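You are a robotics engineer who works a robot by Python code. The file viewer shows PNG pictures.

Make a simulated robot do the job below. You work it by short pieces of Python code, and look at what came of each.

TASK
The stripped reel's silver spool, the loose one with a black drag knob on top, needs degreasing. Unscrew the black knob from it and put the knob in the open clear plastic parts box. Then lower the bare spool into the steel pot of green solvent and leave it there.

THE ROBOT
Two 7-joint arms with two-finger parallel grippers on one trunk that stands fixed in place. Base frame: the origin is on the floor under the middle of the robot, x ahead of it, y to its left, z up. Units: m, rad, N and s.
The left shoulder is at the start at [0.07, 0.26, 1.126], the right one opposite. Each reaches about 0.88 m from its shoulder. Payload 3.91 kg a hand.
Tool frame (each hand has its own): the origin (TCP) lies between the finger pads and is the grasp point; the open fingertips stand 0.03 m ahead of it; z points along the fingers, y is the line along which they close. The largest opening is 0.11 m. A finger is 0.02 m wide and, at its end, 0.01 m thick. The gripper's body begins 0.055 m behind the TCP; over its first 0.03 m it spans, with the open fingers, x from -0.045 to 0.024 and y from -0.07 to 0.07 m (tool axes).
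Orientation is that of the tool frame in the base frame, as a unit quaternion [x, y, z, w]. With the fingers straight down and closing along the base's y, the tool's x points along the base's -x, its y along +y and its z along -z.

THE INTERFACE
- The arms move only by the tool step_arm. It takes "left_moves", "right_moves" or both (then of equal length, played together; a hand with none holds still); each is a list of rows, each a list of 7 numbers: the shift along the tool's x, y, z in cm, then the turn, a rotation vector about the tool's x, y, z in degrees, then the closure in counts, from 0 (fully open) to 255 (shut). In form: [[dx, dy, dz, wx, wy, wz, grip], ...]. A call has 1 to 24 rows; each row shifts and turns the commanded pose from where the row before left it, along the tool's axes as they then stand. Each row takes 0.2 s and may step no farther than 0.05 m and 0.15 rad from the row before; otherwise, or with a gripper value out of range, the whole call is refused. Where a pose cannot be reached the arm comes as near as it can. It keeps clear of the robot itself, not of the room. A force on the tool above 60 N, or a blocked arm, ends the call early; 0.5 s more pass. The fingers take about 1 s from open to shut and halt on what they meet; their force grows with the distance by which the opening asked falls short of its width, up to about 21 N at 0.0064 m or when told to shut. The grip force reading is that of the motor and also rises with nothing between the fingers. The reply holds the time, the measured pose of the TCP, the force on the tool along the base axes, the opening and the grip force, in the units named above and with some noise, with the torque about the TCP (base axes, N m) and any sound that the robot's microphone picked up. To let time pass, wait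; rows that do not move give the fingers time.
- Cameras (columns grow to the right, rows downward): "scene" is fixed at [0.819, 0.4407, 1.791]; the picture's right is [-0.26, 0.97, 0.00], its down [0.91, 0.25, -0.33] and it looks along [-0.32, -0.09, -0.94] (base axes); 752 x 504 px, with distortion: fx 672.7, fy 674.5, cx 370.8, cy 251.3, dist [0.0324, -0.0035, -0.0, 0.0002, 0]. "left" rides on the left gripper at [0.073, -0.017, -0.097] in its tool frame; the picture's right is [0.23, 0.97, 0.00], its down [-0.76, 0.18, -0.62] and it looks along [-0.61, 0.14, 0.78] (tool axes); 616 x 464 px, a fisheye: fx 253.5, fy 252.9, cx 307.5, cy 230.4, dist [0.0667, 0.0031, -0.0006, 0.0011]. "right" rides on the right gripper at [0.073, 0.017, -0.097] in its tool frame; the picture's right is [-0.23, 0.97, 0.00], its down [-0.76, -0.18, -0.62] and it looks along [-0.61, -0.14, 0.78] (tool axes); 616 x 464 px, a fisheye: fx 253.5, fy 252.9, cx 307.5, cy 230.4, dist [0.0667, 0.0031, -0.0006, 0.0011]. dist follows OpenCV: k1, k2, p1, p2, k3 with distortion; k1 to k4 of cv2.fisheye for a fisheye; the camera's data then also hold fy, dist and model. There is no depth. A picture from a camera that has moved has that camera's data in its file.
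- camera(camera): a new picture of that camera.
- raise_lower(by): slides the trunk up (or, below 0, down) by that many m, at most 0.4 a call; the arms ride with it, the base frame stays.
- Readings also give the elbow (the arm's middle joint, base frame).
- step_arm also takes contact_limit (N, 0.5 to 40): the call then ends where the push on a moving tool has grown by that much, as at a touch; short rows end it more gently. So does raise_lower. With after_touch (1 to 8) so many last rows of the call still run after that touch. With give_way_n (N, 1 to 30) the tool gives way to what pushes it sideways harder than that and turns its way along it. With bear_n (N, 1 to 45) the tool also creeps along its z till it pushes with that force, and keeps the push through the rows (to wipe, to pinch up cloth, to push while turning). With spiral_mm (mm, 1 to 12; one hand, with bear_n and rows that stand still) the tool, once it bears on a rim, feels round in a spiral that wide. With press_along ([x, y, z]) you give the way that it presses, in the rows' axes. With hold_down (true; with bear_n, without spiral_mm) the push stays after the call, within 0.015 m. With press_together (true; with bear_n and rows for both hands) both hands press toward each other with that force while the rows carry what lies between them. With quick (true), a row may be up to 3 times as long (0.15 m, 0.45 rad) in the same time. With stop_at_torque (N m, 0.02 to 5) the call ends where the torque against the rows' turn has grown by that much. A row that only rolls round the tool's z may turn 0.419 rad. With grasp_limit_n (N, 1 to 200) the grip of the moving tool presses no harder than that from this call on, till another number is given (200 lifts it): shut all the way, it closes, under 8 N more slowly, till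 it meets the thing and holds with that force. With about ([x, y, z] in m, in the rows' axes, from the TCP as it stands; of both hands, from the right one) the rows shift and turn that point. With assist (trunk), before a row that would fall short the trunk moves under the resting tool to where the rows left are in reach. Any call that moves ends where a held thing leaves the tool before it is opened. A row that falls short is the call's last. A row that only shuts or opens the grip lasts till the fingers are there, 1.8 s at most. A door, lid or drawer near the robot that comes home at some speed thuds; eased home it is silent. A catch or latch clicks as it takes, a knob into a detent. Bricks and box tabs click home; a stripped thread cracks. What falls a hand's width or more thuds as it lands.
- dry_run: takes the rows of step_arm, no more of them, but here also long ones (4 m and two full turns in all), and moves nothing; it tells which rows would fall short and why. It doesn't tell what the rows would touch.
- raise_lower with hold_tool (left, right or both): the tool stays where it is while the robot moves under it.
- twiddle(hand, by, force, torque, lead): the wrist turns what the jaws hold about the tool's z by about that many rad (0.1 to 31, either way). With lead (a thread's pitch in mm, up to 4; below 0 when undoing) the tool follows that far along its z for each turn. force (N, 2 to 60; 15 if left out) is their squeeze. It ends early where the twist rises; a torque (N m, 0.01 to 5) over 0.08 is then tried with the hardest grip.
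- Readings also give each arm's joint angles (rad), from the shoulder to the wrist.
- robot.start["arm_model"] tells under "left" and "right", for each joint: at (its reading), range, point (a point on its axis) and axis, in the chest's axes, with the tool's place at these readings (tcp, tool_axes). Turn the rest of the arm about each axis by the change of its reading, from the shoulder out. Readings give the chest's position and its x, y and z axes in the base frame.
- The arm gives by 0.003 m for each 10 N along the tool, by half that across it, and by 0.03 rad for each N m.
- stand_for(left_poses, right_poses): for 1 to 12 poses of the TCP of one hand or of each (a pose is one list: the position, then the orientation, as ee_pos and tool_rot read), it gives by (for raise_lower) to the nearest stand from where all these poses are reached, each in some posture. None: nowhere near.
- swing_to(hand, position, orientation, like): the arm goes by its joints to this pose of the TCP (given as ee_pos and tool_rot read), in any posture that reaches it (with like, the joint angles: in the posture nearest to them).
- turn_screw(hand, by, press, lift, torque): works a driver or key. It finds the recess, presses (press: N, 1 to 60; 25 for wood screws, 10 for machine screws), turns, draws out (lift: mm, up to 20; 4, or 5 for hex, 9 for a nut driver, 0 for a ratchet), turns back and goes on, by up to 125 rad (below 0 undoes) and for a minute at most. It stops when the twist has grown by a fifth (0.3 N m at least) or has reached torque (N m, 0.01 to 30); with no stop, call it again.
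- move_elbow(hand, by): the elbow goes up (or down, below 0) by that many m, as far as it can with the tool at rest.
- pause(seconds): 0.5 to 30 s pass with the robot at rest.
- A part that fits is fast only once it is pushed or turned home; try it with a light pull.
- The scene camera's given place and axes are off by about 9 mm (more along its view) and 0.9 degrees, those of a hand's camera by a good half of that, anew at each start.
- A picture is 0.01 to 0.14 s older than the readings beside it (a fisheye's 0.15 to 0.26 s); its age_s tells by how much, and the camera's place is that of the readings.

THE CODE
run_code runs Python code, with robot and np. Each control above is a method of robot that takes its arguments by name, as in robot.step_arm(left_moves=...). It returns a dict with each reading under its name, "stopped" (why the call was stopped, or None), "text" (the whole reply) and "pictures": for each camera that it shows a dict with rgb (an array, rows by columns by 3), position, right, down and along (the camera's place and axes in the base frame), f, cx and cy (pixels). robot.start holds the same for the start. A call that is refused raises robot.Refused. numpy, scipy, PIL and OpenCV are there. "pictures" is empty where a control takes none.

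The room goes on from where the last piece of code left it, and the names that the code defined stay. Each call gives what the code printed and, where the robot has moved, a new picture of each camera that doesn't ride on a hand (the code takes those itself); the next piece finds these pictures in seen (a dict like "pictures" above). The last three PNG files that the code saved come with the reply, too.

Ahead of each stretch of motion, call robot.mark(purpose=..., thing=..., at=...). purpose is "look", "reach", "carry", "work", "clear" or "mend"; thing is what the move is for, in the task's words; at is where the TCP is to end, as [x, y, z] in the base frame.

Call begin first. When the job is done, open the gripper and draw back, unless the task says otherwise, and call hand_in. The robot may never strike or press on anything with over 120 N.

Request:
begin()

```text
The code runs in /workdir/runs/start0.
time: 0.0
left_ee_pos: [0.3755, 0.5161, 1.0579]
left_tool_rot: [-0.001, 1.0, 0.0, 0.0]
left_force: [0.2, 0.1, -0.2]
left_wrist_torque: [0.01, 0.0, -0.03]
left_opening: 0.1099
left_grasp_force: 0.1
left_joint angles: [-0.134, 2.25, 0.134, 1.993, -1.225, 0.59, 2.194]
left_elbow: [0.1321, 0.5546, 1.3614]
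right_ee_pos: [0.4577, 0.0044, 1.1363]
right_tool_rot: [0.0, 1.0, 0.0, 0.0]
right_force: [0.7, 0.2, -0.7]
right_wrist_torque: [-0.01, -0.02, -0.01]
right_opening: 0.1102
right_grasp_force: 0.1
right_joint angles: [2.524, -0.052, -2.051, 1.602, -0.983, 0.935, -3.009]
right_elbow: [0.3005, -0.2129, 1.4244]
trunk travel left (down, up): [-0.636, 0.304]
chest position: [-0.0005, 0.0006, 1.1267]
chest axes: [[1.0, 0.0004, -0.0001], [-0.0004, 1.0, -0.0002], [0.0001, 0.0002, 1.0]]
at 0 s; pictures: scene
```

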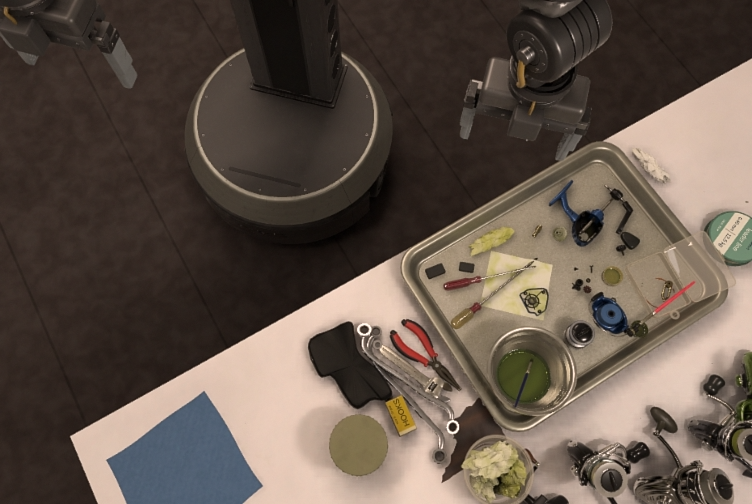

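```python
from PIL import Image
import cv2
print(robot.start.keys())
s=robot.start['pictures']['scene']
print({k:v for k,v in s.items() if k!='rgb'})
print(robot.start['arm_model'])
im=Image.fromarray(s['rgb'])
im.crop((450,200,752,450)).resize((1510,1250),Image.BICUBIC).save('a.png')
L=robot.camera(camera='left'); R=robot.camera(camera='right')
print(L['text'])
l=L['pictures']['left']; r=R['pictures']['right']
print({k:v for k,v in l.items() if k!='rgb'})
Image.fromarray(l['rgb']).resize((1232,928),Image.BICUBIC).save('l.png')
Image.fromarray(r['rgb']).resize((1232,928),Image.BICUBIC).save('r.png')
```

```text
dict_keys(['stopped', 'text', 'time', 'left_ee_pos', 'left_tool_rot', 'left_force', 'left_wrist_torque', 'left_opening', 'left_grasp_force', 'left_joint angles', 'left_elbow', 'right_ee_pos', 'right_tool_rot', 'right_force', 'right_wrist_torque', 'right_opening', 'right_grasp_force', 'right_joint angles', 'right_elbow', 'trunk travel left (down, up)', 'chest position', 'chest axes', 'pictures', 'arm_model'])
{'position': array([0.819 , 0.4407, 1.791 ]), 'right': array([-0.2613,  0.9653,  0.    ]), 'down': array([ 0.9099,  0.2463, -0.3337]), 'along': array([-0.3221, -0.0872, -0.9427]), 'f': 672.7, 'cx': 370.8, 'cy': 251.3, 'fy': 674.5, 'dist': array([ 0.0324, -0.0035, -0.    ,  0.0002,  0.    ]), 'model': 'radial', 'age_s': 0.032}
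{'left': {'at': [-0.13404, 2.25043, 0.13422, 1.99247, -1.2247, 0.59044, 2.19388], 'range': [[-1.15192, 2.96706], [-0.40143, 2.56563], [-2.56563, 2.56563], [0.03491, 2.51327], [-1.46608, 1.46608], [-2.00713, 2.00713], [-3.00197, 3.00197]], 'point': [[0.0699, 0.1875, 0.0001], [0.0699, 0.2599, 0.0001], [0.0794, 0.3482, 0.0709], [0.1325, 0.5515, 0.235], [0.3504, 0.4808, 0.1869], [0.3756, 0.5159, 0.1225], [0.3756, 0.5158, 0.0675]], 'axis': [[0.0, -1.0, -0.0002], [0.991, 0.0, -0.1335], [-0.0839, -0.7777, -0.623], [0.0297, 0.623, -0.7817], [-0.4842, -0.6751, -0.5565], [-0.8125, 0.583, -0.0002], [0.0, 0.0004, 1.0]], 'slides': [False, False, False, False, False, False, False], 'tcp': [0.3756, 0.5158, -0.0675], 'tool_axes': [[-1.0, -0.0007, 0.0], [-0.0007, 1.0, -0.0004], [0.0, -0.0004, -1.0]]}, 'right': {'at': [2.52427, -0.05236, -2.05129, 1.60169, -0.98192, 0.93462, -3.00842], 'range': [[-1.15192, 2.96706], [-0.40143, 2.56563], [-2.56563, 2.56563], [0.03491, 2.51327], [-1.46608, 1.46608], [-2.00713, 2.00713], [-3.00197, 3.00197]], 'point': [[0.0699, -0.1881, 0.0], [0.0699, -0.2604, 0.0], [0.1355, -0.2545, 0.0925], [0.2994, -0.2132, 0.2987], [0.3947, -0.0057, 0.247], [0.4566, 0.0026, 0.201], [0.4566, 0.0026, 0.146]], 'axis': [[0.0, -1.0, -0.0002], [0.8155, 0.0001, -0.5788], [0.578, 0.0522, 0.8144], [-0.7372, 0.4615, 0.4936], [0.5885, 0.0795, 0.8046], [-0.1333, 0.9911, -0.0004], [0.0003, -0.0004, -1.0]], 'slides': [False, False, False, False, False, False, False], 'tcp': [0.4566, 0.0025, 0.011], 'tool_axes': [[-1.0, -0.0005, -0.0003], [-0.0005, 1.0, -0.0004], [0.0003, -0.0004, -1.0]]}}
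taken
{'position': array([0.304 , 0.4993, 1.1541]), 'right': array([-2.282e-01,  9.736e-01, -6.000e-04]), 'down': array([0.7616, 0.1787, 0.623 ]), 'along': array([ 0.6067,  0.1417, -0.7822]), 'f': 253.5, 'cx': 307.5, 'cy': 230.4, 'fy': 252.9, 'dist': array([ 0.0667,  0.0031, -0.0006,  0.0011]), 'model': 'fisheye', 'age_s': 0.199}
at 0 s; pictures: a.png, l.png, r.png
```

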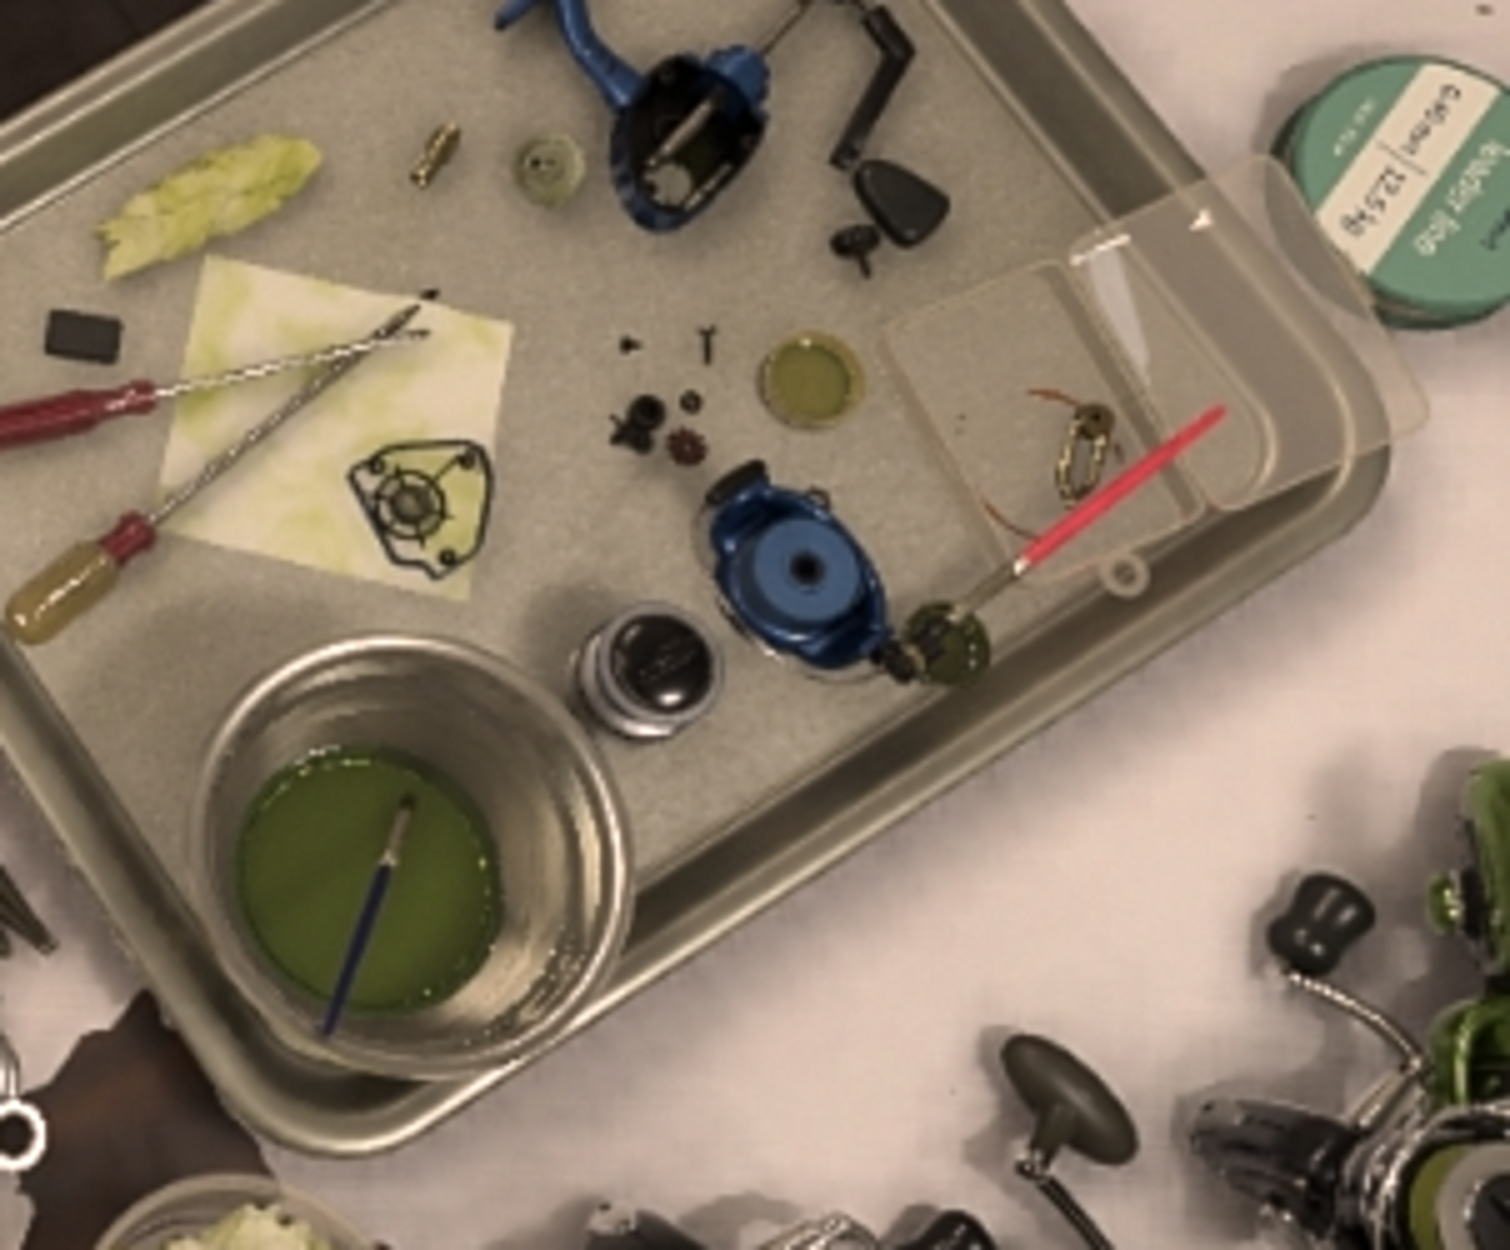

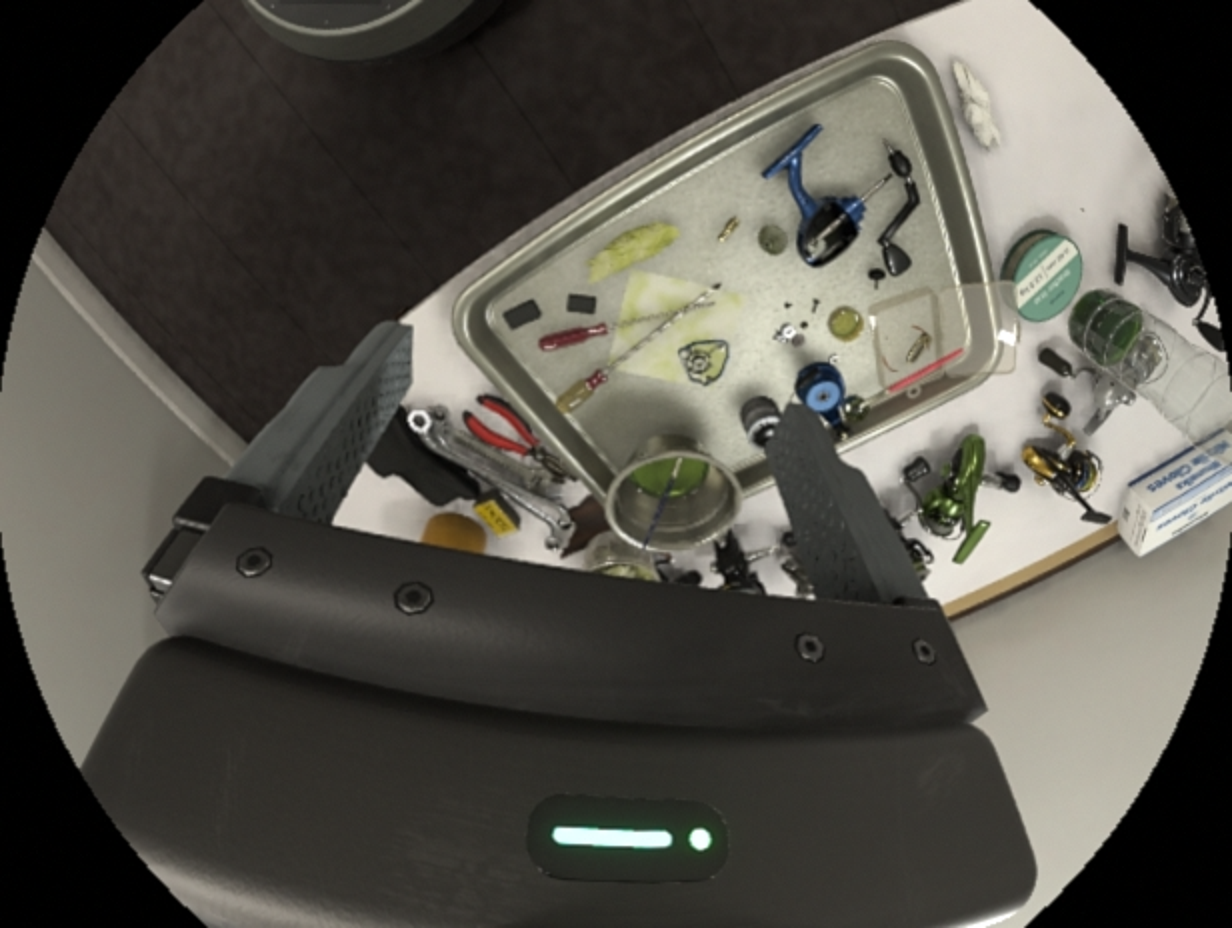

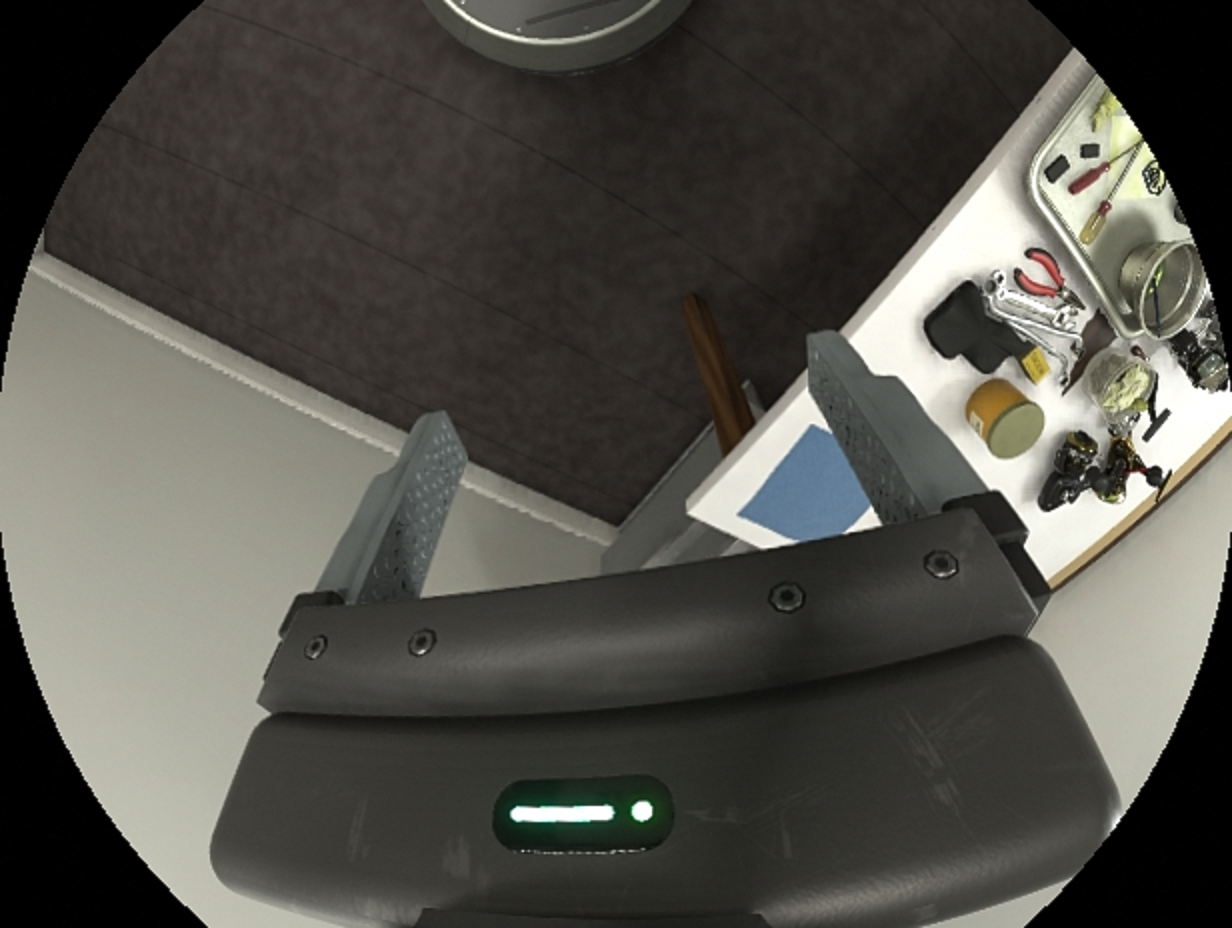

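```python
from scipy.spatial.transform import Rotation as Rot
from scipy.optimize import least_squares
from PIL import ImageDraw
def shot(cam,n=6):
    ps=[robot.camera(camera=cam)['pictures'][cam] for _ in range(n)]
    p=dict(ps[-1]); p['rgb']=np.clip(np.mean([q['rgb'].astype(float) for q in ps],0)+.5,0,255).astype(np.uint8)
    for k in ['position','right','down','along']:
        p[k]=np.mean([q[k] for q in ps],0)
    return p
def Kof(p): return np.array([[p['f'],0,p['cx']],[0,p['fy'],p['cy']],[0,0,1.]])
def Rof(p):
    M=np.array([p['right'],p['down'],p['along']]).T
    u,_,vt=np.linalg.svd(M); return u@vt
def ray(p,uv):
    pts=np.array(uv,float).reshape(-1,1,2)
    if p['model']=='fisheye': n=cv2.fisheye.undistortPoints(pts,Kof(p),np.array(p['dist'],float))
    else: n=cv2.undistortPoints(pts,Kof(p),np.array(p['dist'],float))
    n=n.reshape(-1,2); d=np.c_[n,np.ones(len(n))]@Rof(p).T
    d/=np.linalg.norm(d,axis=1)[:,None]
    return d[0] if np.ndim(uv)==1 else d
def proj(p,X):
    X2=np.atleast_2d(np.array(X,float)); c=(X2-p['position'])@Rof(p)
    if p['model']=='fisheye':
        r=np.hypot(c[:,0],c[:,1]); th=np.arctan2(r,c[:,2]); k=p['dist']
        td=th*(1+k[0]*th**2+k[1]*th**4+k[2]*th**6+k[3]*th**8)
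        uv=np.c_[p['f']*td*c[:,0]/r+p['cx'],p['fy']*td*c[:,1]/r+p['cy']]
    else:
        uv=cv2.projectPoints(c.reshape(-1,1,3),np.zeros(3),np.zeros(3),Kof(p),np.array(p['dist'],float))[0].reshape(-1,2)
    return uv[0] if np.ndim(X)==1 else uv
def onz(p,uv,z):
    d=ray(p,uv); t=(z-p['position'][2])/d[...,2]
    return p['position']+d*np.array(t)[...,None]
def tri(obs):
    A=np.zeros((3,3)); b=np.zeros(3)
    for p,uv in obs:
        d=ray(p,uv); M=np.eye(3)-np.outer(d,d); A+=M; b+=M@p['position']
    X=np.linalg.solve(A,b)
    return X,[np.round(proj(p,X)-np.array(uv),1) for p,uv in obs]
def crop(p,box,sc,name,grid=10,marks=None,lines=None,gamma=1.0):
    x0,y0,x1,y1=box
    a=p['rgb']
    if gamma!=1: a=(255*(a/255.)**gamma).astype(np.uint8)
    im=Image.fromarray(a).crop(box).resize(((x1-x0)*sc,(y1-y0)*sc),Image.BICUBIC)
    d=ImageDraw.Draw(im)
    f=lambda u,v:((u-x0+.5)*sc,(v-y0+.5)*sc)
    if grid:
        for x in range((x0//grid+1)*grid,x1,grid):
            X=f(x,0)[0]; d.line([(X,0),(X,8)],fill=(255,255,0)); d.text((X-8,10),str(x),fill=(255,255,0))
            for y in range((y0//grid+1)*grid,y1,grid):
                Y=f(0,y)[1]; d.ellipse([X-1,Y-1,X+1,Y+1],fill=(0,255,255))
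        for y in range((y0//grid+1)*grid,y1,grid):
            Y=f(0,y)[1]; d.line([(0,Y),(8,Y)],fill=(255,255,0)); d.text((10,Y-5),str(y),fill=(255,255,0))
    for m in (marks if marks is not None else []):
        X,Y=f(*m); d.ellipse([X-3,Y-3,X+3,Y+3],outline=(255,0,0))
    for ln in (lines or []):
        d.line([f(*q) for q in ln],fill=(255,0,255))
    im.save(name)
S0=shot('scene'); L0=shot('left'); R0=shot('right')
crop(S0,(400,130,752,440),4,'a.png',grid=20)
crop(L0,(220,10,550,300),4,'l.png',grid=20)
crop(R0,(450,30,616,260),6,'r.png',grid=20)
```

```text
at 0 s; pictures: a.png, l.png, r.png
```

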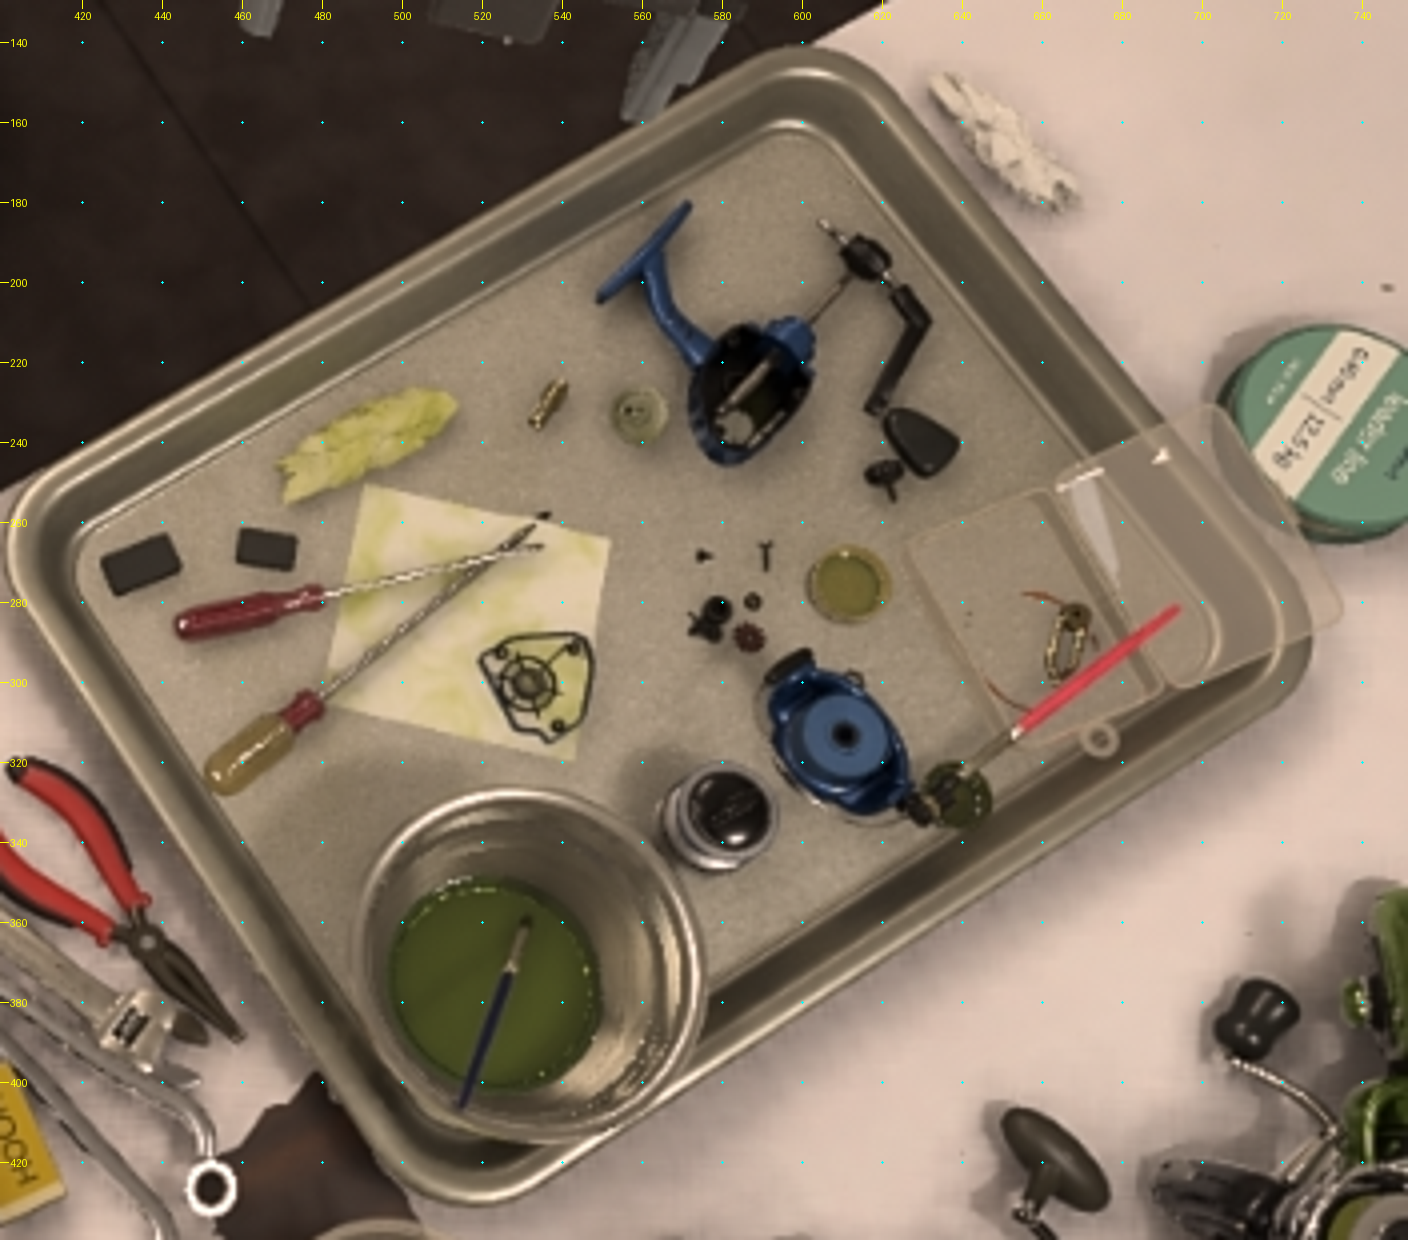

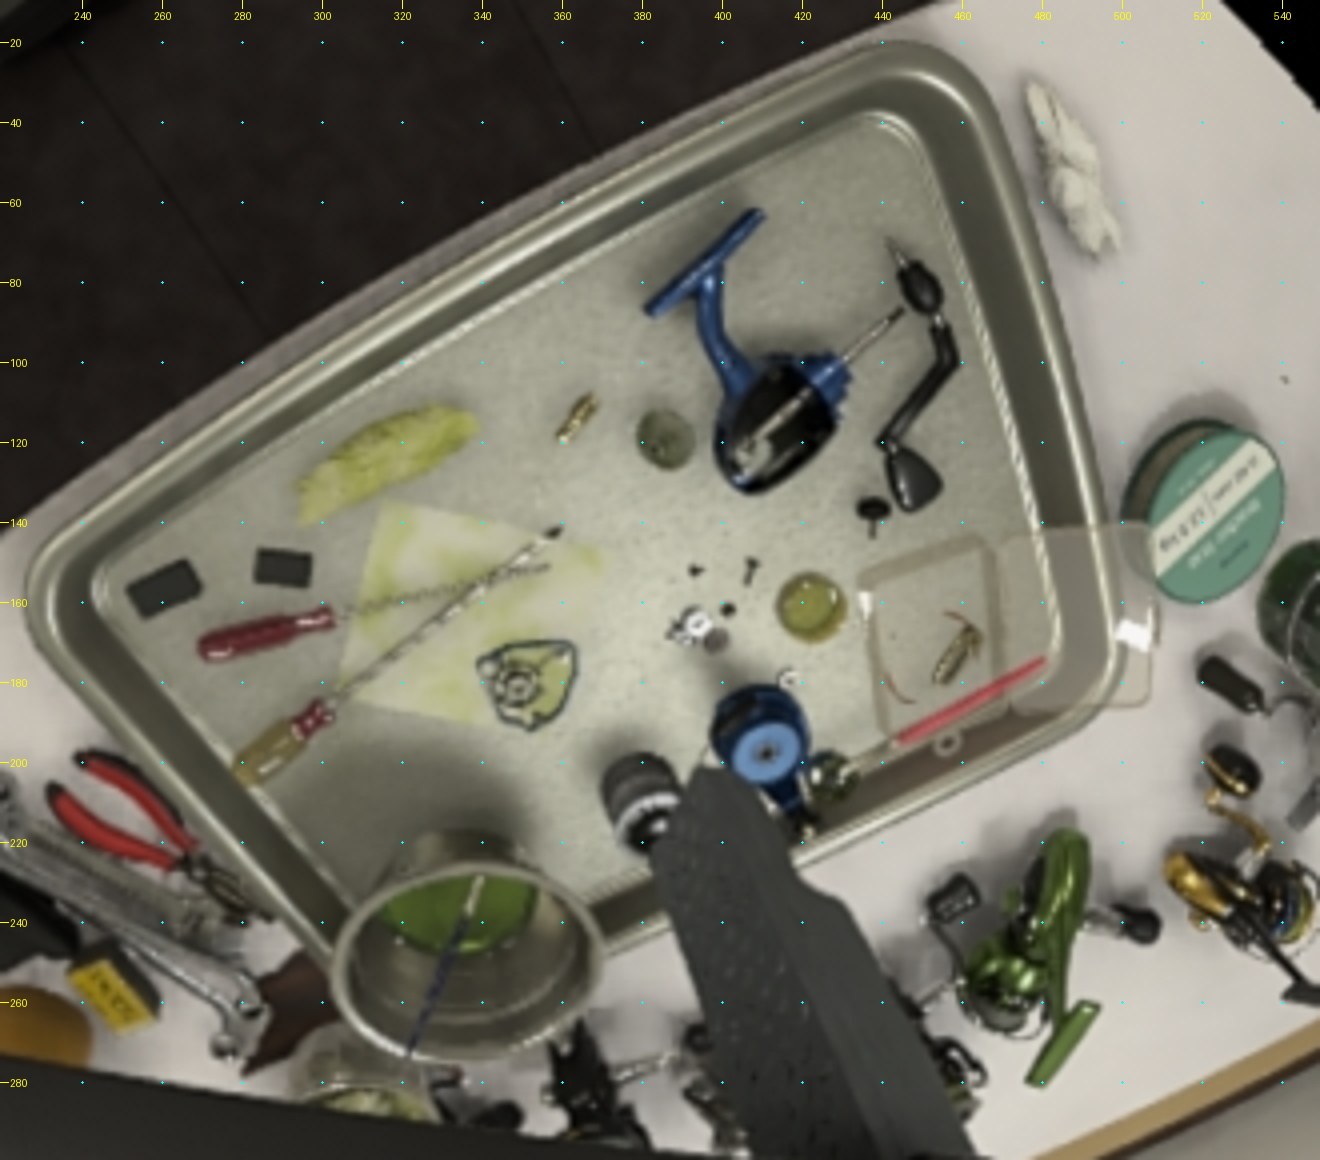

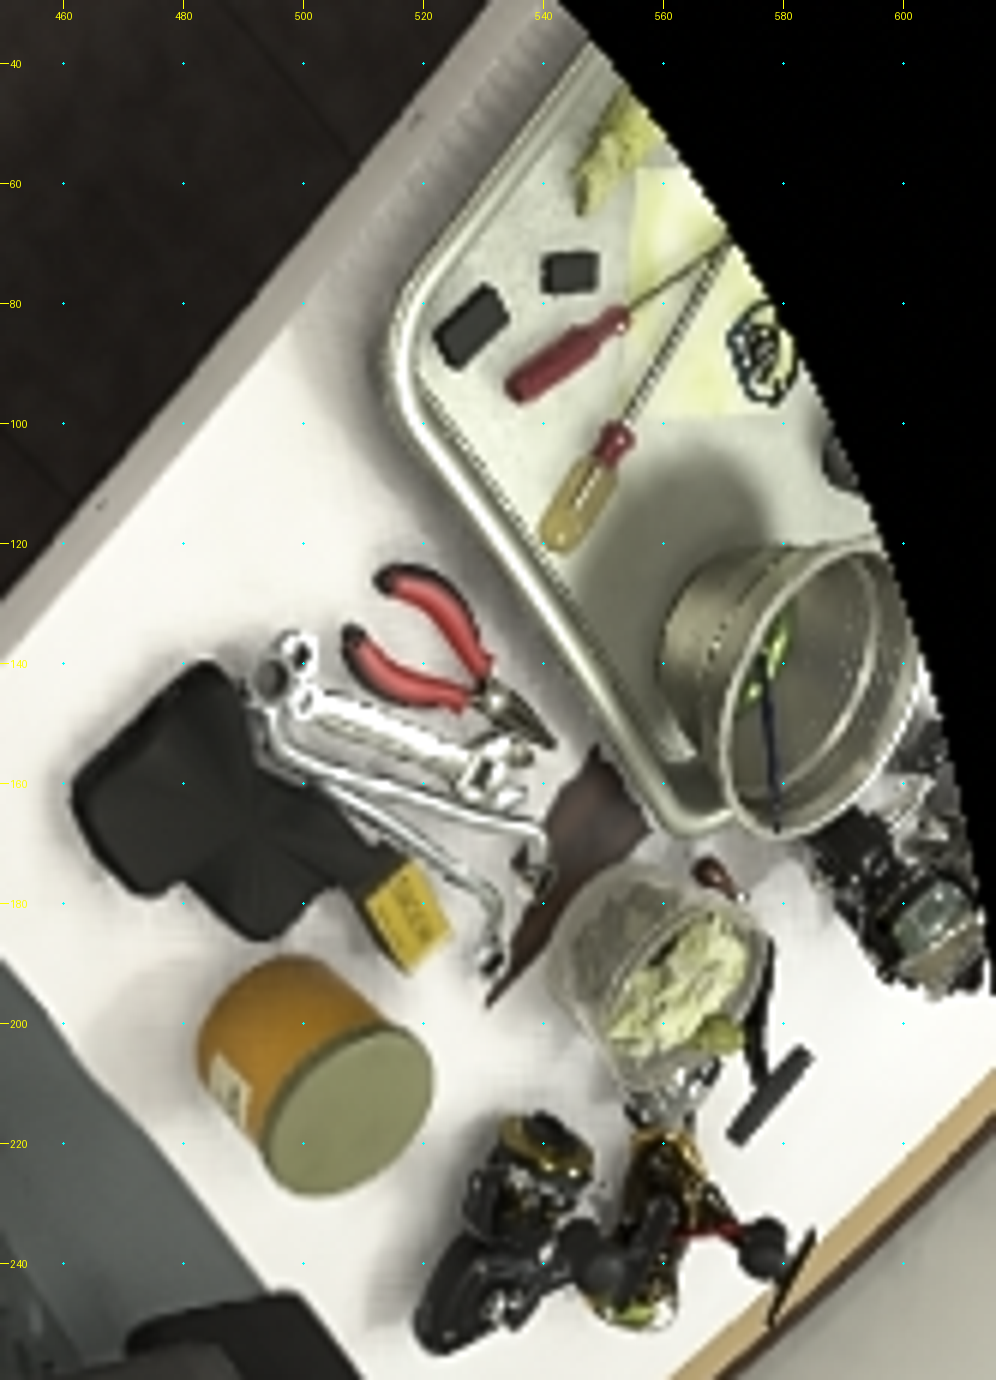

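```python
sS=lambda X,Y:(400+X/4-.5,130+Y/4-.5)
sL=lambda X,Y:(220+X/4-.5,10+Y/4-.5)
sR=lambda X,Y:(450+X/6-.5,30+Y/6-.5)
C={
'blk1':[(S0,sS(141,564)),(L0,sL(164,589)),(R0,sR(471,326))],
'blk2':[(S0,sS(267,549)),(L0,sL(284,568)),(R0,sR(570,272))],
'brass':[(S0,sS(548,404)),(L0,sL(577,418))],
'scr1':[(S0,sS(703,555)),(L0,sL(696,570))],
'nut':[(S0,sS(752,601)),(L0,sL(728,609))],
'scr2':[(S0,sS(766,555)),(L0,sL(751,571))],
'gear':[(S0,sS(749,637)),(L0,sL(716,640))],
'lid':[(S0,sS(849,584)),(L0,sL(811,607))],
'rotor':[(S0,sS(845,735)),(L0,sL(767,753))],
'plate':[(S0,sS(528,684)),(L0,sL(518,688))],
'redtip':[(S0,sS(1179,607)),(L0,sL(1045,660))],
'redbase':[(S0,sS(1021,730)),(L0,sL(897,742))],
'ring':[(S0,sS(1099,740)),(L0,sL(947,742))],
'bluetip':[(S0,sS(461,1108)),(L0,sL(409,1056)),(R0,sR(778,830))],
'speck':[(S0,sS(1387,288)),(L0,sL(1285,380))],
'pliers':[(S0,sS(147,942)),(L0,sL(200,868)),(R0,sR(494,697))],
'plierstip':[(S0,sS(241,1039)),(R0,sR(554,746))],
'knob':[(S0,sS(730,808)),(L0,sL(655,830))],
'potrim':[(S0,sS(532,966)),(L0,sL(468,961)),(R0,sR(821,692))],
'paper':[(S0,sS(366,484)),(L0,sL(384,499)),(R0,sR(637,168))],
}
for k,o in C.items():
    X,e=tri(o); print(k,np.round(X,4),e)
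crop(S0,(550,300,620,365),16,'a.png',grid=5,gamma=.7)
crop(L0,(350,175,430,245),14,'l.png',grid=5,gamma=.7)
```

```text
blk1 [0.4744 0.4567 0.7667] [array([2.1, 1. ]), array([-2.1,  0.8]), array([-0.3, -1.2])]
blk2 [0.4551 0.5033 0.7666] [array([1.7, 1. ]), array([-2. ,  0.7]), array([-0.1, -1.2])]
brass [0.3657 0.5979 0.7717] [array([ 0.9, -0. ]), array([-1. , -0.1])]
scr1 [0.4115 0.6686 0.7675] [array([ 0.2, -0. ]), array([-0.2, -0. ])]
nut [0.4246 0.6907 0.7649] [array([ 0., -0.]), array([-0., -0.])]
scr2 [0.405  0.6924 0.7671] [array([-0.,  0.]), array([0., 0.])]
gear [0.4396 0.6917 0.7646] [array([-0.1,  0. ]), array([0.1, 0. ])]
lid [0.4106 0.7239 0.7715] [array([-0.5,  0.1]), array([0.5, 0. ])]
rotor [0.4763 0.7279 0.7852] [array([-0.2,  0. ]), array([0.1, 0. ])]
plate [0.4824 0.6122 0.7689] [array([1., 0.]), array([-0.8, -0.1])]
redtip [0.3932 0.8426 0.7845] [array([-1.5,  0.7]), array([ 1.3, -0. ])]
redbase [0.4557 0.7927 0.7802] [array([-0.9,  0.3]), array([0.7, 0. ])]
ring [0.4502 0.8233 0.775 ] [array([-1.1,  0.4]), array([0.9, 0. ])]
bluetip [0.6572 0.6088 0.8291] [array([ 2.3, -1. ]), array([-0.6,  1.4]), array([-1.3, -0.5])]
speck [0.2261 0.9174 0.762 ] [array([-2.2,  1.9]), array([ 2.2, -0.6])]
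pliers [0.618  0.4937 0.7649] [array([ 2.5, -0.3]), array([-1.2,  1.7]), array([-1.2, -1. ])]
plierstip [0.6448 0.5332 0.7689] [array([ 0.9, -0.8]), array([-0.5,  0.5])]
knob [0.5199 0.687  0.7984] [array([-0.1,  0. ]), array([0.1, 0. ])]
potrim [0.6009 0.6233 0.8195] [array([ 0.5, -0.6]), array([0.2, 2.5]), array([-1.2, -1.4])]
paper [0.4178 0.5354 0.7652] [array([1.3, 1.2]), array([-1.9,  0.3]), array([ 0.3, -1.1])]
at 0 s; pictures: a.png, l.png
```

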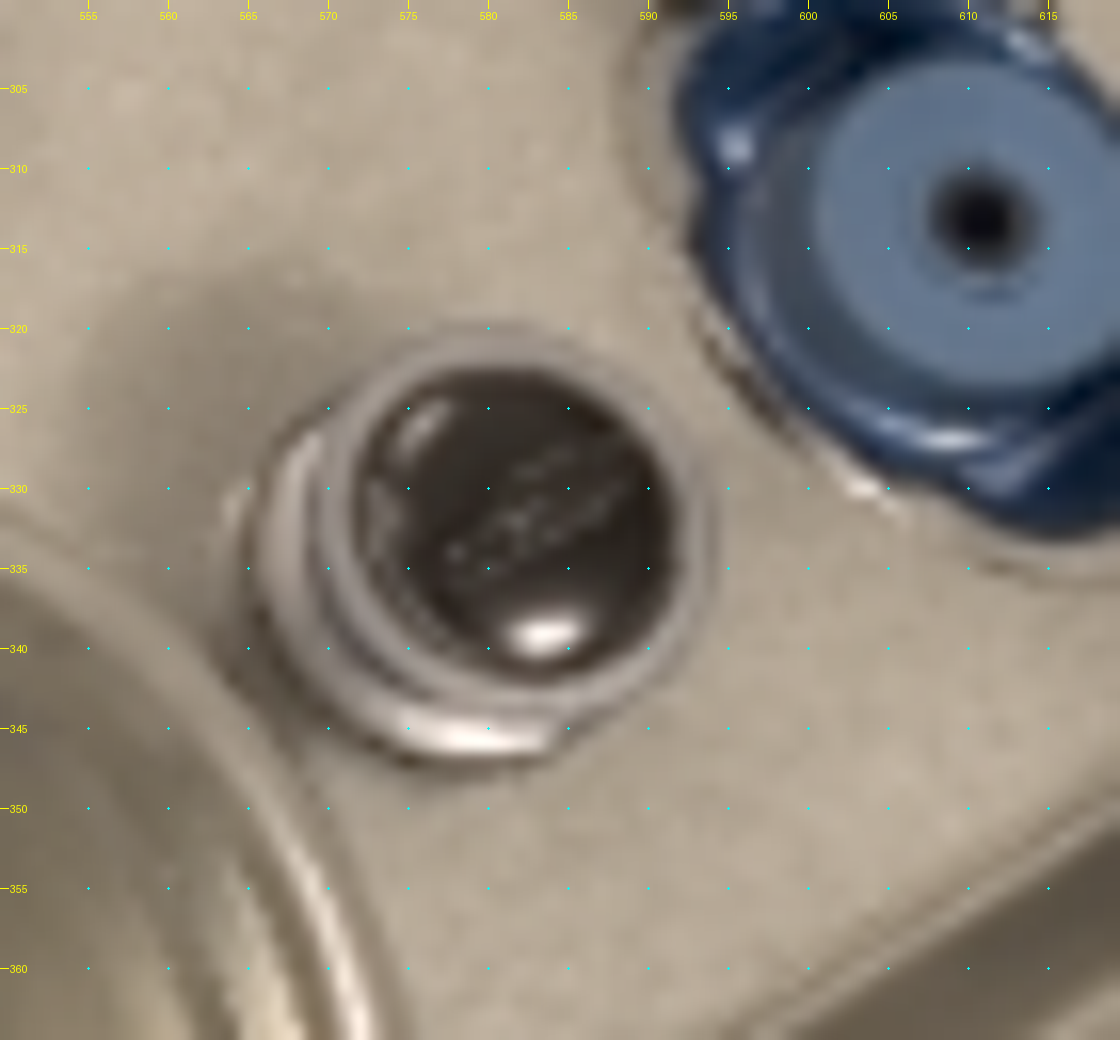

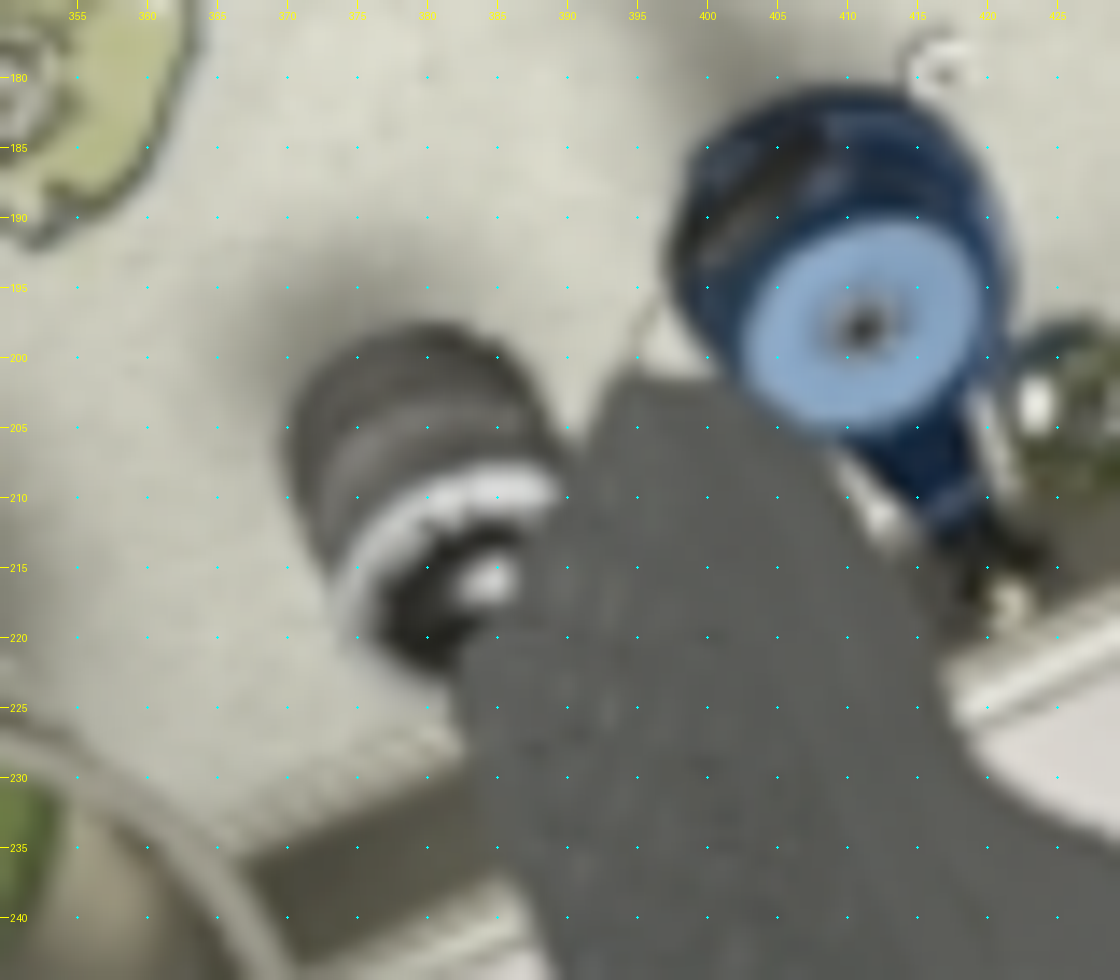

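```python
np.set_printoptions(precision=4,suppress=True,linewidth=160)
print('table edge',onz(S0,(70,436),.76),onz(S0,(400,252),.76),onz(S0,(751,59),.76))
for n,uv in dict(b1=sS(905,540),b2=sS(1045,487),b3=sS(1165,690),b4=sS(1025,750)).items(): print(n,onz(S0,uv,.778))
state=dict(robot.start)
def pose(h,st=None):
    st=st or state
    return np.array(st[h+'_ee_pos'],float),Rot.from_quat(st[h+'_tool_rot'])
def down(yaw): return Rot.from_euler('z',yaw,degrees=True)*Rot.from_quat([0,1,0,0])
def side(az,pitch=0,up=True):
    a=np.radians(az); p=np.radians(pitch)
    z=np.array([np.cos(a)*np.cos(p),np.sin(a)*np.cos(p),-np.sin(p)])
    x=np.array([0,0,1.])*(1 if up else -1); x=x-z*(x@z); x/=np.linalg.norm(x)
    return Rot.from_matrix(np.array([x,np.cross(z,x),z]).T)
def cnt(w): return float(np.clip(255*(1-w/0.11),0,255))
def rows_from(p0,R0_,poses,grips):
    rows=[];p=p0;R=R0_
    for (q,Q),g in zip(poses,grips):
        rows.append([*(R.inv().apply(q-p)*100),*np.degrees((R.inv()*Q).as_rotvec()),g]); p,R=q,Q
    return [[float(v) for v in r] for r in rows]
def ease(n):
    t=np.arange(1,n+1)/n
    return 0.5*t+0.5*(3*t**2-2*t**3) if n>2 else t
def path(p0,Ra,p1,Rb,n,via=(),rot_end=1.0,rot_start=0.0):
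    P=[np.array(p0,float)]+[np.array(v,float) for v in via]+[np.array(p1,float)]
    def bez(t):
        Q=P
        while len(Q)>1: Q=[a*(1-t)+b*t for a,b in zip(Q[:-1],Q[1:])]
        return Q[0]
    T=np.linspace(0,1,201); B=np.array([bez(t) for t in T]); s=np.r_[0,np.cumsum(np.linalg.norm(np.diff(B,axis=0),axis=1))]
    rv=(Ra.inv()*Rb).as_rotvec(); out=[]
    for e in ease(n):
        t=np.interp(e*s[-1],s,T) if s[-1]>1e-9 else e
        out.append((bez(t),Ra*Rot.from_rotvec(rv*np.clip((e-rot_start)/(rot_end-rot_start),0,1))))
    return out
AM=robot.start['arm_model']
def fk(h,q,chest=np.array([0,0,1.1267])):
    m=AM[h]; R=Rot.identity(); t=np.zeros(3); pts=[]
    for i in range(7):
        a=np.array(m['axis'][i]); a/=np.linalg.norm(a); c=np.array(m['point'][i])
        pts.append(R.apply(c)+t+chest)
        Ri=Rot.from_rotvec(a*(q[i]-m['at'][i])); t=t+R.apply(c-Ri.apply(c)); R=R*Ri
    return R.apply(m['tcp'])+t+chest, R*Rot.from_matrix(np.array(m['tool_axes']).T), np.array(pts)
def ik(h,p,R,q0,chest=np.array([0,0,1.1267]),w=0.002):
    rg=np.array(AM[h]['range']); q0=np.clip(q0,rg[:,0]+1e-3,rg[:,1]-1e-3)
    def f(q):
        a,b,_=fk(h,q,chest); return np.r_[(a-p),0.2*(R.inv()*b).as_rotvec(),w*(q-q0)]
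    r=least_squares(f,q0,bounds=(rg[:,0],rg[:,1])); return r.x,np.linalg.norm(r.fun[:6])
pl,Rl=pose('left'); pr,Rr=pose('right')
for yaw in [0,-20,-35,145]:
    ps=path(pl,Rl,[.52,.687,.83],down(yaw),20,via=[[.52,.687,1.0]])
    print(yaw,robot.dry_run(left_moves=rows_from(pl,Rl,ps,[100]*20))['text'])
for H in [[.5,.35,.93],[.53,.42,.92],[.52,.48,.92],[.5,.52,.92]]:
  for az in [50,70,90]:
    ps=path(pr,Rr,H,side(az),20)
    print(H,az,robot.dry_run(right_moves=rows_from(pr,Rr,ps,[100]*20))['text'])
```

```text
table edge [ 0.8598 -0.0067  0.76  ] [0.4555 0.3915 0.76  ] [-0.0608  0.9051  0.76  ]
b1 [0.389  0.7413 0.778 ]
b2 [0.3525 0.7914 0.778 ]
b3 [0.4237 0.8457 0.778 ]
b4 [0.4616 0.7971 0.778 ]
0 every row is in reach
-20 every row is in reach
-35 every row is in reach
145 left hand would fall short: row 12, 13, 14, 15, 16, 17, 18, 19, 20 (row 12: joint 5, 7 at its end (1 is at the shoulder); short by 0.008 m and 0.052 rad; another posture of the arm reaches the last pose; with assist the robot looks for a place from which the rows are in reach)
[0.5, 0.35, 0.93] 50 every row is in reach
[0.5, 0.35, 0.93] 70 every row is in reach
[0.5, 0.35, 0.93] 90 every row is in reach
[0.53, 0.42, 0.92] 50 right hand would fall short: row 18, 19, 20 (row 18: the arm would meet the robot's body; short by 0.013 m and 0.07 rad; no clear posture reaches the last pose from here; with assist the robot looks for a place from which the rows are in reach)
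[0.53, 0.42, 0.92] 70 right hand would fall short: row 18, 19, 20 (row 18: the arm would meet the robot's body; short by 0.004 m and 0.017 rad; no clear posture reaches the last pose from here; with assist the robot looks for a place from which the rows are in reach)
[0.53, 0.42, 0.92] 90 right hand would fall short: row 17, 18, 19, 20 (row 17: joint 2 at its end (1 is at the shoulder); short by 0.008 m and 0.035 rad; no clear posture reaches the last pose from here; with assist the robot looks for a place from which the rows are in reach)
[0.52, 0.48, 0.92] 50 right hand would fall short: row 16, 17, 18, 19, 20 (row 16: joint 2 at its end (1 is at the shoulder); short by 0.012 m and 0.052 rad; no clear posture reaches the last pose from here; with assist the robot looks for a place from which the rows are in reach)
[0.52, 0.48, 0.92] 70 right hand would fall short: row 16, 17, 18, 19, 20 (row 16: joint 2 at its end (1 is at the shoulder); short by 0.01 m and 0.035 rad; no clear posture reaches the last pose from here; with assist the robot looks for a place from which the rows are in reach)
[0.52, 0.48, 0.92] 90 right hand would fall short: row 15, 16, 17, 18, 19, 20 (row 15: joint 2 at its end (1 is at the shoulder); short by 0.024 m and 0.087 rad; no clear posture reaches the last pose from here; with assist the robot looks for a place from which the rows are in reach)
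[0.5, 0.52, 0.92] 50 right hand would fall short: row 15, 16, 17, 18, 19, 20 (row 15: joint 2 at its end (1 is at the shoulder); short by 0.014 m and 0.07 rad; no clear posture reaches the last pose from here; with assist the robot looks for a place from which the rows are in reach)
[0.5, 0.52, 0.92] 70 right hand would fall short: row 15, 16, 17, 18, 19, 20 (row 15: joint 2 at its end (1 is at the shoulder); short by 0.017 m and 0.07 rad; no clear posture reaches the last pose from here; with assist the robot looks for a place from which the rows are in reach)
[0.5, 0.52, 0.92] 90 right hand would fall short: row 13, 14, 15, 16, 17, 18, 19, 20 (row 13: joint 2 at its end (1 is at the shoulder); short by 0.004 m and 0.017 rad; no clear posture reaches the last pose from here; with assist the robot looks for a place from which the rows are in reach)
at 0 s; pictures: scene
```

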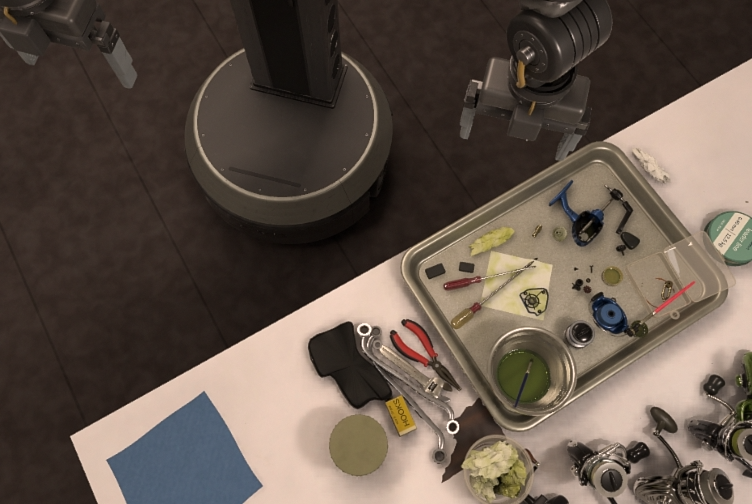

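```python
qr0=np.array(state['right_joint angles']); ql0=np.array(state['left_joint angles'])
for H in [[.53,.38,.92],[.53,.38,1.0],[.50,.42,1.0],[.48,.45,1.0],[.56,.36,.95],[.6,.32,.92],[.6,.34,.97],[.64,.28,.92],[.68,.24,.92]]:
  for az in [40,55,70]:
    q,e=ik('right',np.array(H),side(az),qr0)
    ps=path(pr,Rr,H,side(az),20)
    print(H,az,np.round(q,2),round(e,4),robot.dry_run(right_moves=rows_from(pr,Rr,ps,[100]*20))['text'][:110])
for yaw in [0,-20,-35]:
    print(yaw,ik('left',np.array([.52,.687,.83]),down(yaw),ql0),ik('left',np.array([.55,.37,1.0]),down(yaw),ql0))
```

```text
[0.53, 0.38, 0.92] 40 [ 1.02 -0.4  -1.69  1.12  0.49 -0.64 -2.17] 0.0348 right hand would fall short: row 19, 20 (row 19: joint 2 at its end (1 is at the shoulder); short by 0.016 m a
[0.53, 0.38, 0.92] 55 [ 1.02 -0.4  -1.62  1.04  0.35 -0.38 -2.14] 0.0085 right hand would fall short: row 20 (row 20: the arm would meet the robot's body; short by 0.013 m and 0.07 ra
[0.53, 0.38, 0.92] 70 [ 0.96 -0.39 -1.37  0.94  0.04 -0.04 -2.28] 0.0 every row is in reach
[0.53, 0.38, 1.0] 40 [ 1.24 -0.4  -1.68  1.23  0.37 -0.82 -1.98] 0.0293 right hand would fall short: row 19, 20 (row 19: joint 2 at its end (1 is at the shoulder); short by 0.008 m a
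[0.53, 0.38, 1.0] 55 [ 1.21 -0.4  -1.62  1.15  0.27 -0.55 -1.98] 0.0015 every row is in reach
[0.53, 0.38, 1.0] 70 [ 1.12 -0.36 -1.37  1.09 -0.01 -0.19 -2.12] 0.0 every row is in reach
[0.5, 0.42, 1.0] 40 [ 1.22 -0.4  -1.66  1.28  0.32 -0.78 -1.99] 0.0619 right hand would fall short: row 18, 19, 20 (row 18: joint 2 at its end (1 is at the shoulder); short by 0.018
[0.5, 0.42, 1.0] 55 [ 1.2  -0.4  -1.61  1.21  0.22 -0.55 -1.97] 0.0351 right hand would fall short: row 19, 20 (row 19: joint 2 at its end (1 is at the shoulder); short by 0.013 m a
[0.5, 0.42, 1.0] 70 [ 1.23 -0.4  -1.58  1.11  0.11 -0.25 -1.92] 0.0183 right hand would fall short: row 20 (row 20: joint 2 at its end (1 is at the shoulder); short by 0.012 m and 0
[0.48, 0.45, 1.0] 40 [ 1.2  -0.4  -1.64  1.31  0.28 -0.74 -2.  ] 0.0874 right hand would fall short: row 17, 18, 19, 20 (row 17: joint 2 at its end (1 is at the shoulder); short by 0
[0.48, 0.45, 1.0] 55 [ 1.2  -0.4  -1.6   1.25  0.2  -0.53 -1.98] 0.0616 right hand would fall short: row 18, 19, 20 (row 18: joint 2 at its end (1 is at the shoulder); short by 0.02 
[0.48, 0.45, 1.0] 70 [ 1.22 -0.4  -1.58  1.16  0.1  -0.28 -1.93] 0.0449 right hand would fall short: row 18, 19, 20 (row 18: joint 2 at its end (1 is at the shoulder); short by 0.009
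[0.56, 0.36, 0.95] 40 [ 1.12 -0.4  -1.7   1.09  0.46 -0.69 -2.06] 0.0182 right hand would fall short: row 20 (row 20: joint 2 at its end (1 is at the shoulder); short by 0.013 m and 0
[0.56, 0.36, 0.95] 55 [ 0.99 -0.38 -1.41  1.05  0.24 -0.34 -2.28] 0.0001 every row is in reach
[0.56, 0.36, 0.95] 70 [ 1.04 -0.34 -1.34  0.97 -0.02 -0.04 -2.21] 0.0 every row is in reach
[0.6, 0.32, 0.92] 40 [ 0.92 -0.4  -1.44  0.96  0.48 -0.45 -2.38] 0.0001 every row is in reach
[0.6, 0.32, 0.92] 55 [ 0.96 -0.31 -1.36  1.    0.19 -0.21 -2.29] 0.0001 every row is in reach
[0.6, 0.32, 0.92] 70 [ 1.02 -0.29 -1.28  0.89 -0.06  0.1  -2.26] 0.0 every row is in reach
[0.6, 0.34, 0.97] 40 [ 1.2  -0.4  -1.7   1.01  0.4  -0.66 -1.95] 0.005 every row is in reach
[0.6, 0.34, 0.97] 55 [ 1.06 -0.35 -1.36  1.01  0.16 -0.3  -2.21] 0.0001 every row is in reach
[0.6, 0.34, 0.97] 70 [ 1.11 -0.32 -1.28  0.9  -0.08  0.04 -2.18] 0.0 every row is in reach
[0.64, 0.28, 0.92] 40 [ 0.94 -0.31 -1.36  0.99  0.39 -0.39 -2.37] 0.0001 every row is in reach
[0.64, 0.28, 0.92] 55 [ 0.99 -0.23 -1.31  0.99  0.13 -0.14 -2.26] 0.0 every row is in reach
[0.64, 0.28, 0.92] 70 [ 1.05 -0.23 -1.23  0.83 -0.12  0.21 -2.26] 0.0 every row is in reach
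[0.68, 0.24, 0.92] 40 [ 0.97 -0.23 -1.32  0.98  0.32 -0.32 -2.31] 0.0001 every row is in reach
[0.68, 0.24, 0.92] 55 [ 1.02 -0.17 -1.26  0.94  0.06 -0.04 -2.24] 0.0 every row is in reach
[0.68, 0.24, 0.92] 70 [ 1.09 -0.2  -1.18  0.71 -0.2   0.34 -2.28] 0.0 every row is in reach
0 (array([-1.1519,  2.3776, -0.1323,  1.0526, -0.2242,  0.7978,  2.2184]), np.float64(0.0032312454969624185)) (array([-0.8068,  2.5656,  0.6147,  1.6521, -1.0467,  0.5801,  2.4957]), np.float64(3.163243121232392e-05))
-20 (array([-1.1519,  2.3786, -0.1355,  1.0529, -0.2194,  0.7982,  1.8728]), np.float64(0.0032167005121682903)) (array([-0.8066,  2.5656,  0.6145,  1.6523, -1.0464,  0.5801,  2.1468]), np.float64(3.9592305432164596e-05))
-35 (array([-1.1519,  2.3793, -0.1379,  1.0532, -0.2159,  0.7984,  1.6136]), np.float64(0.003208899421502141)) (array([-0.8065,  2.5656,  0.6143,  1.6524, -1.0462,  0.5801,  1.8851]), np.float64(4.69581272923905e-05))
at 0 s; pictures: scene
```

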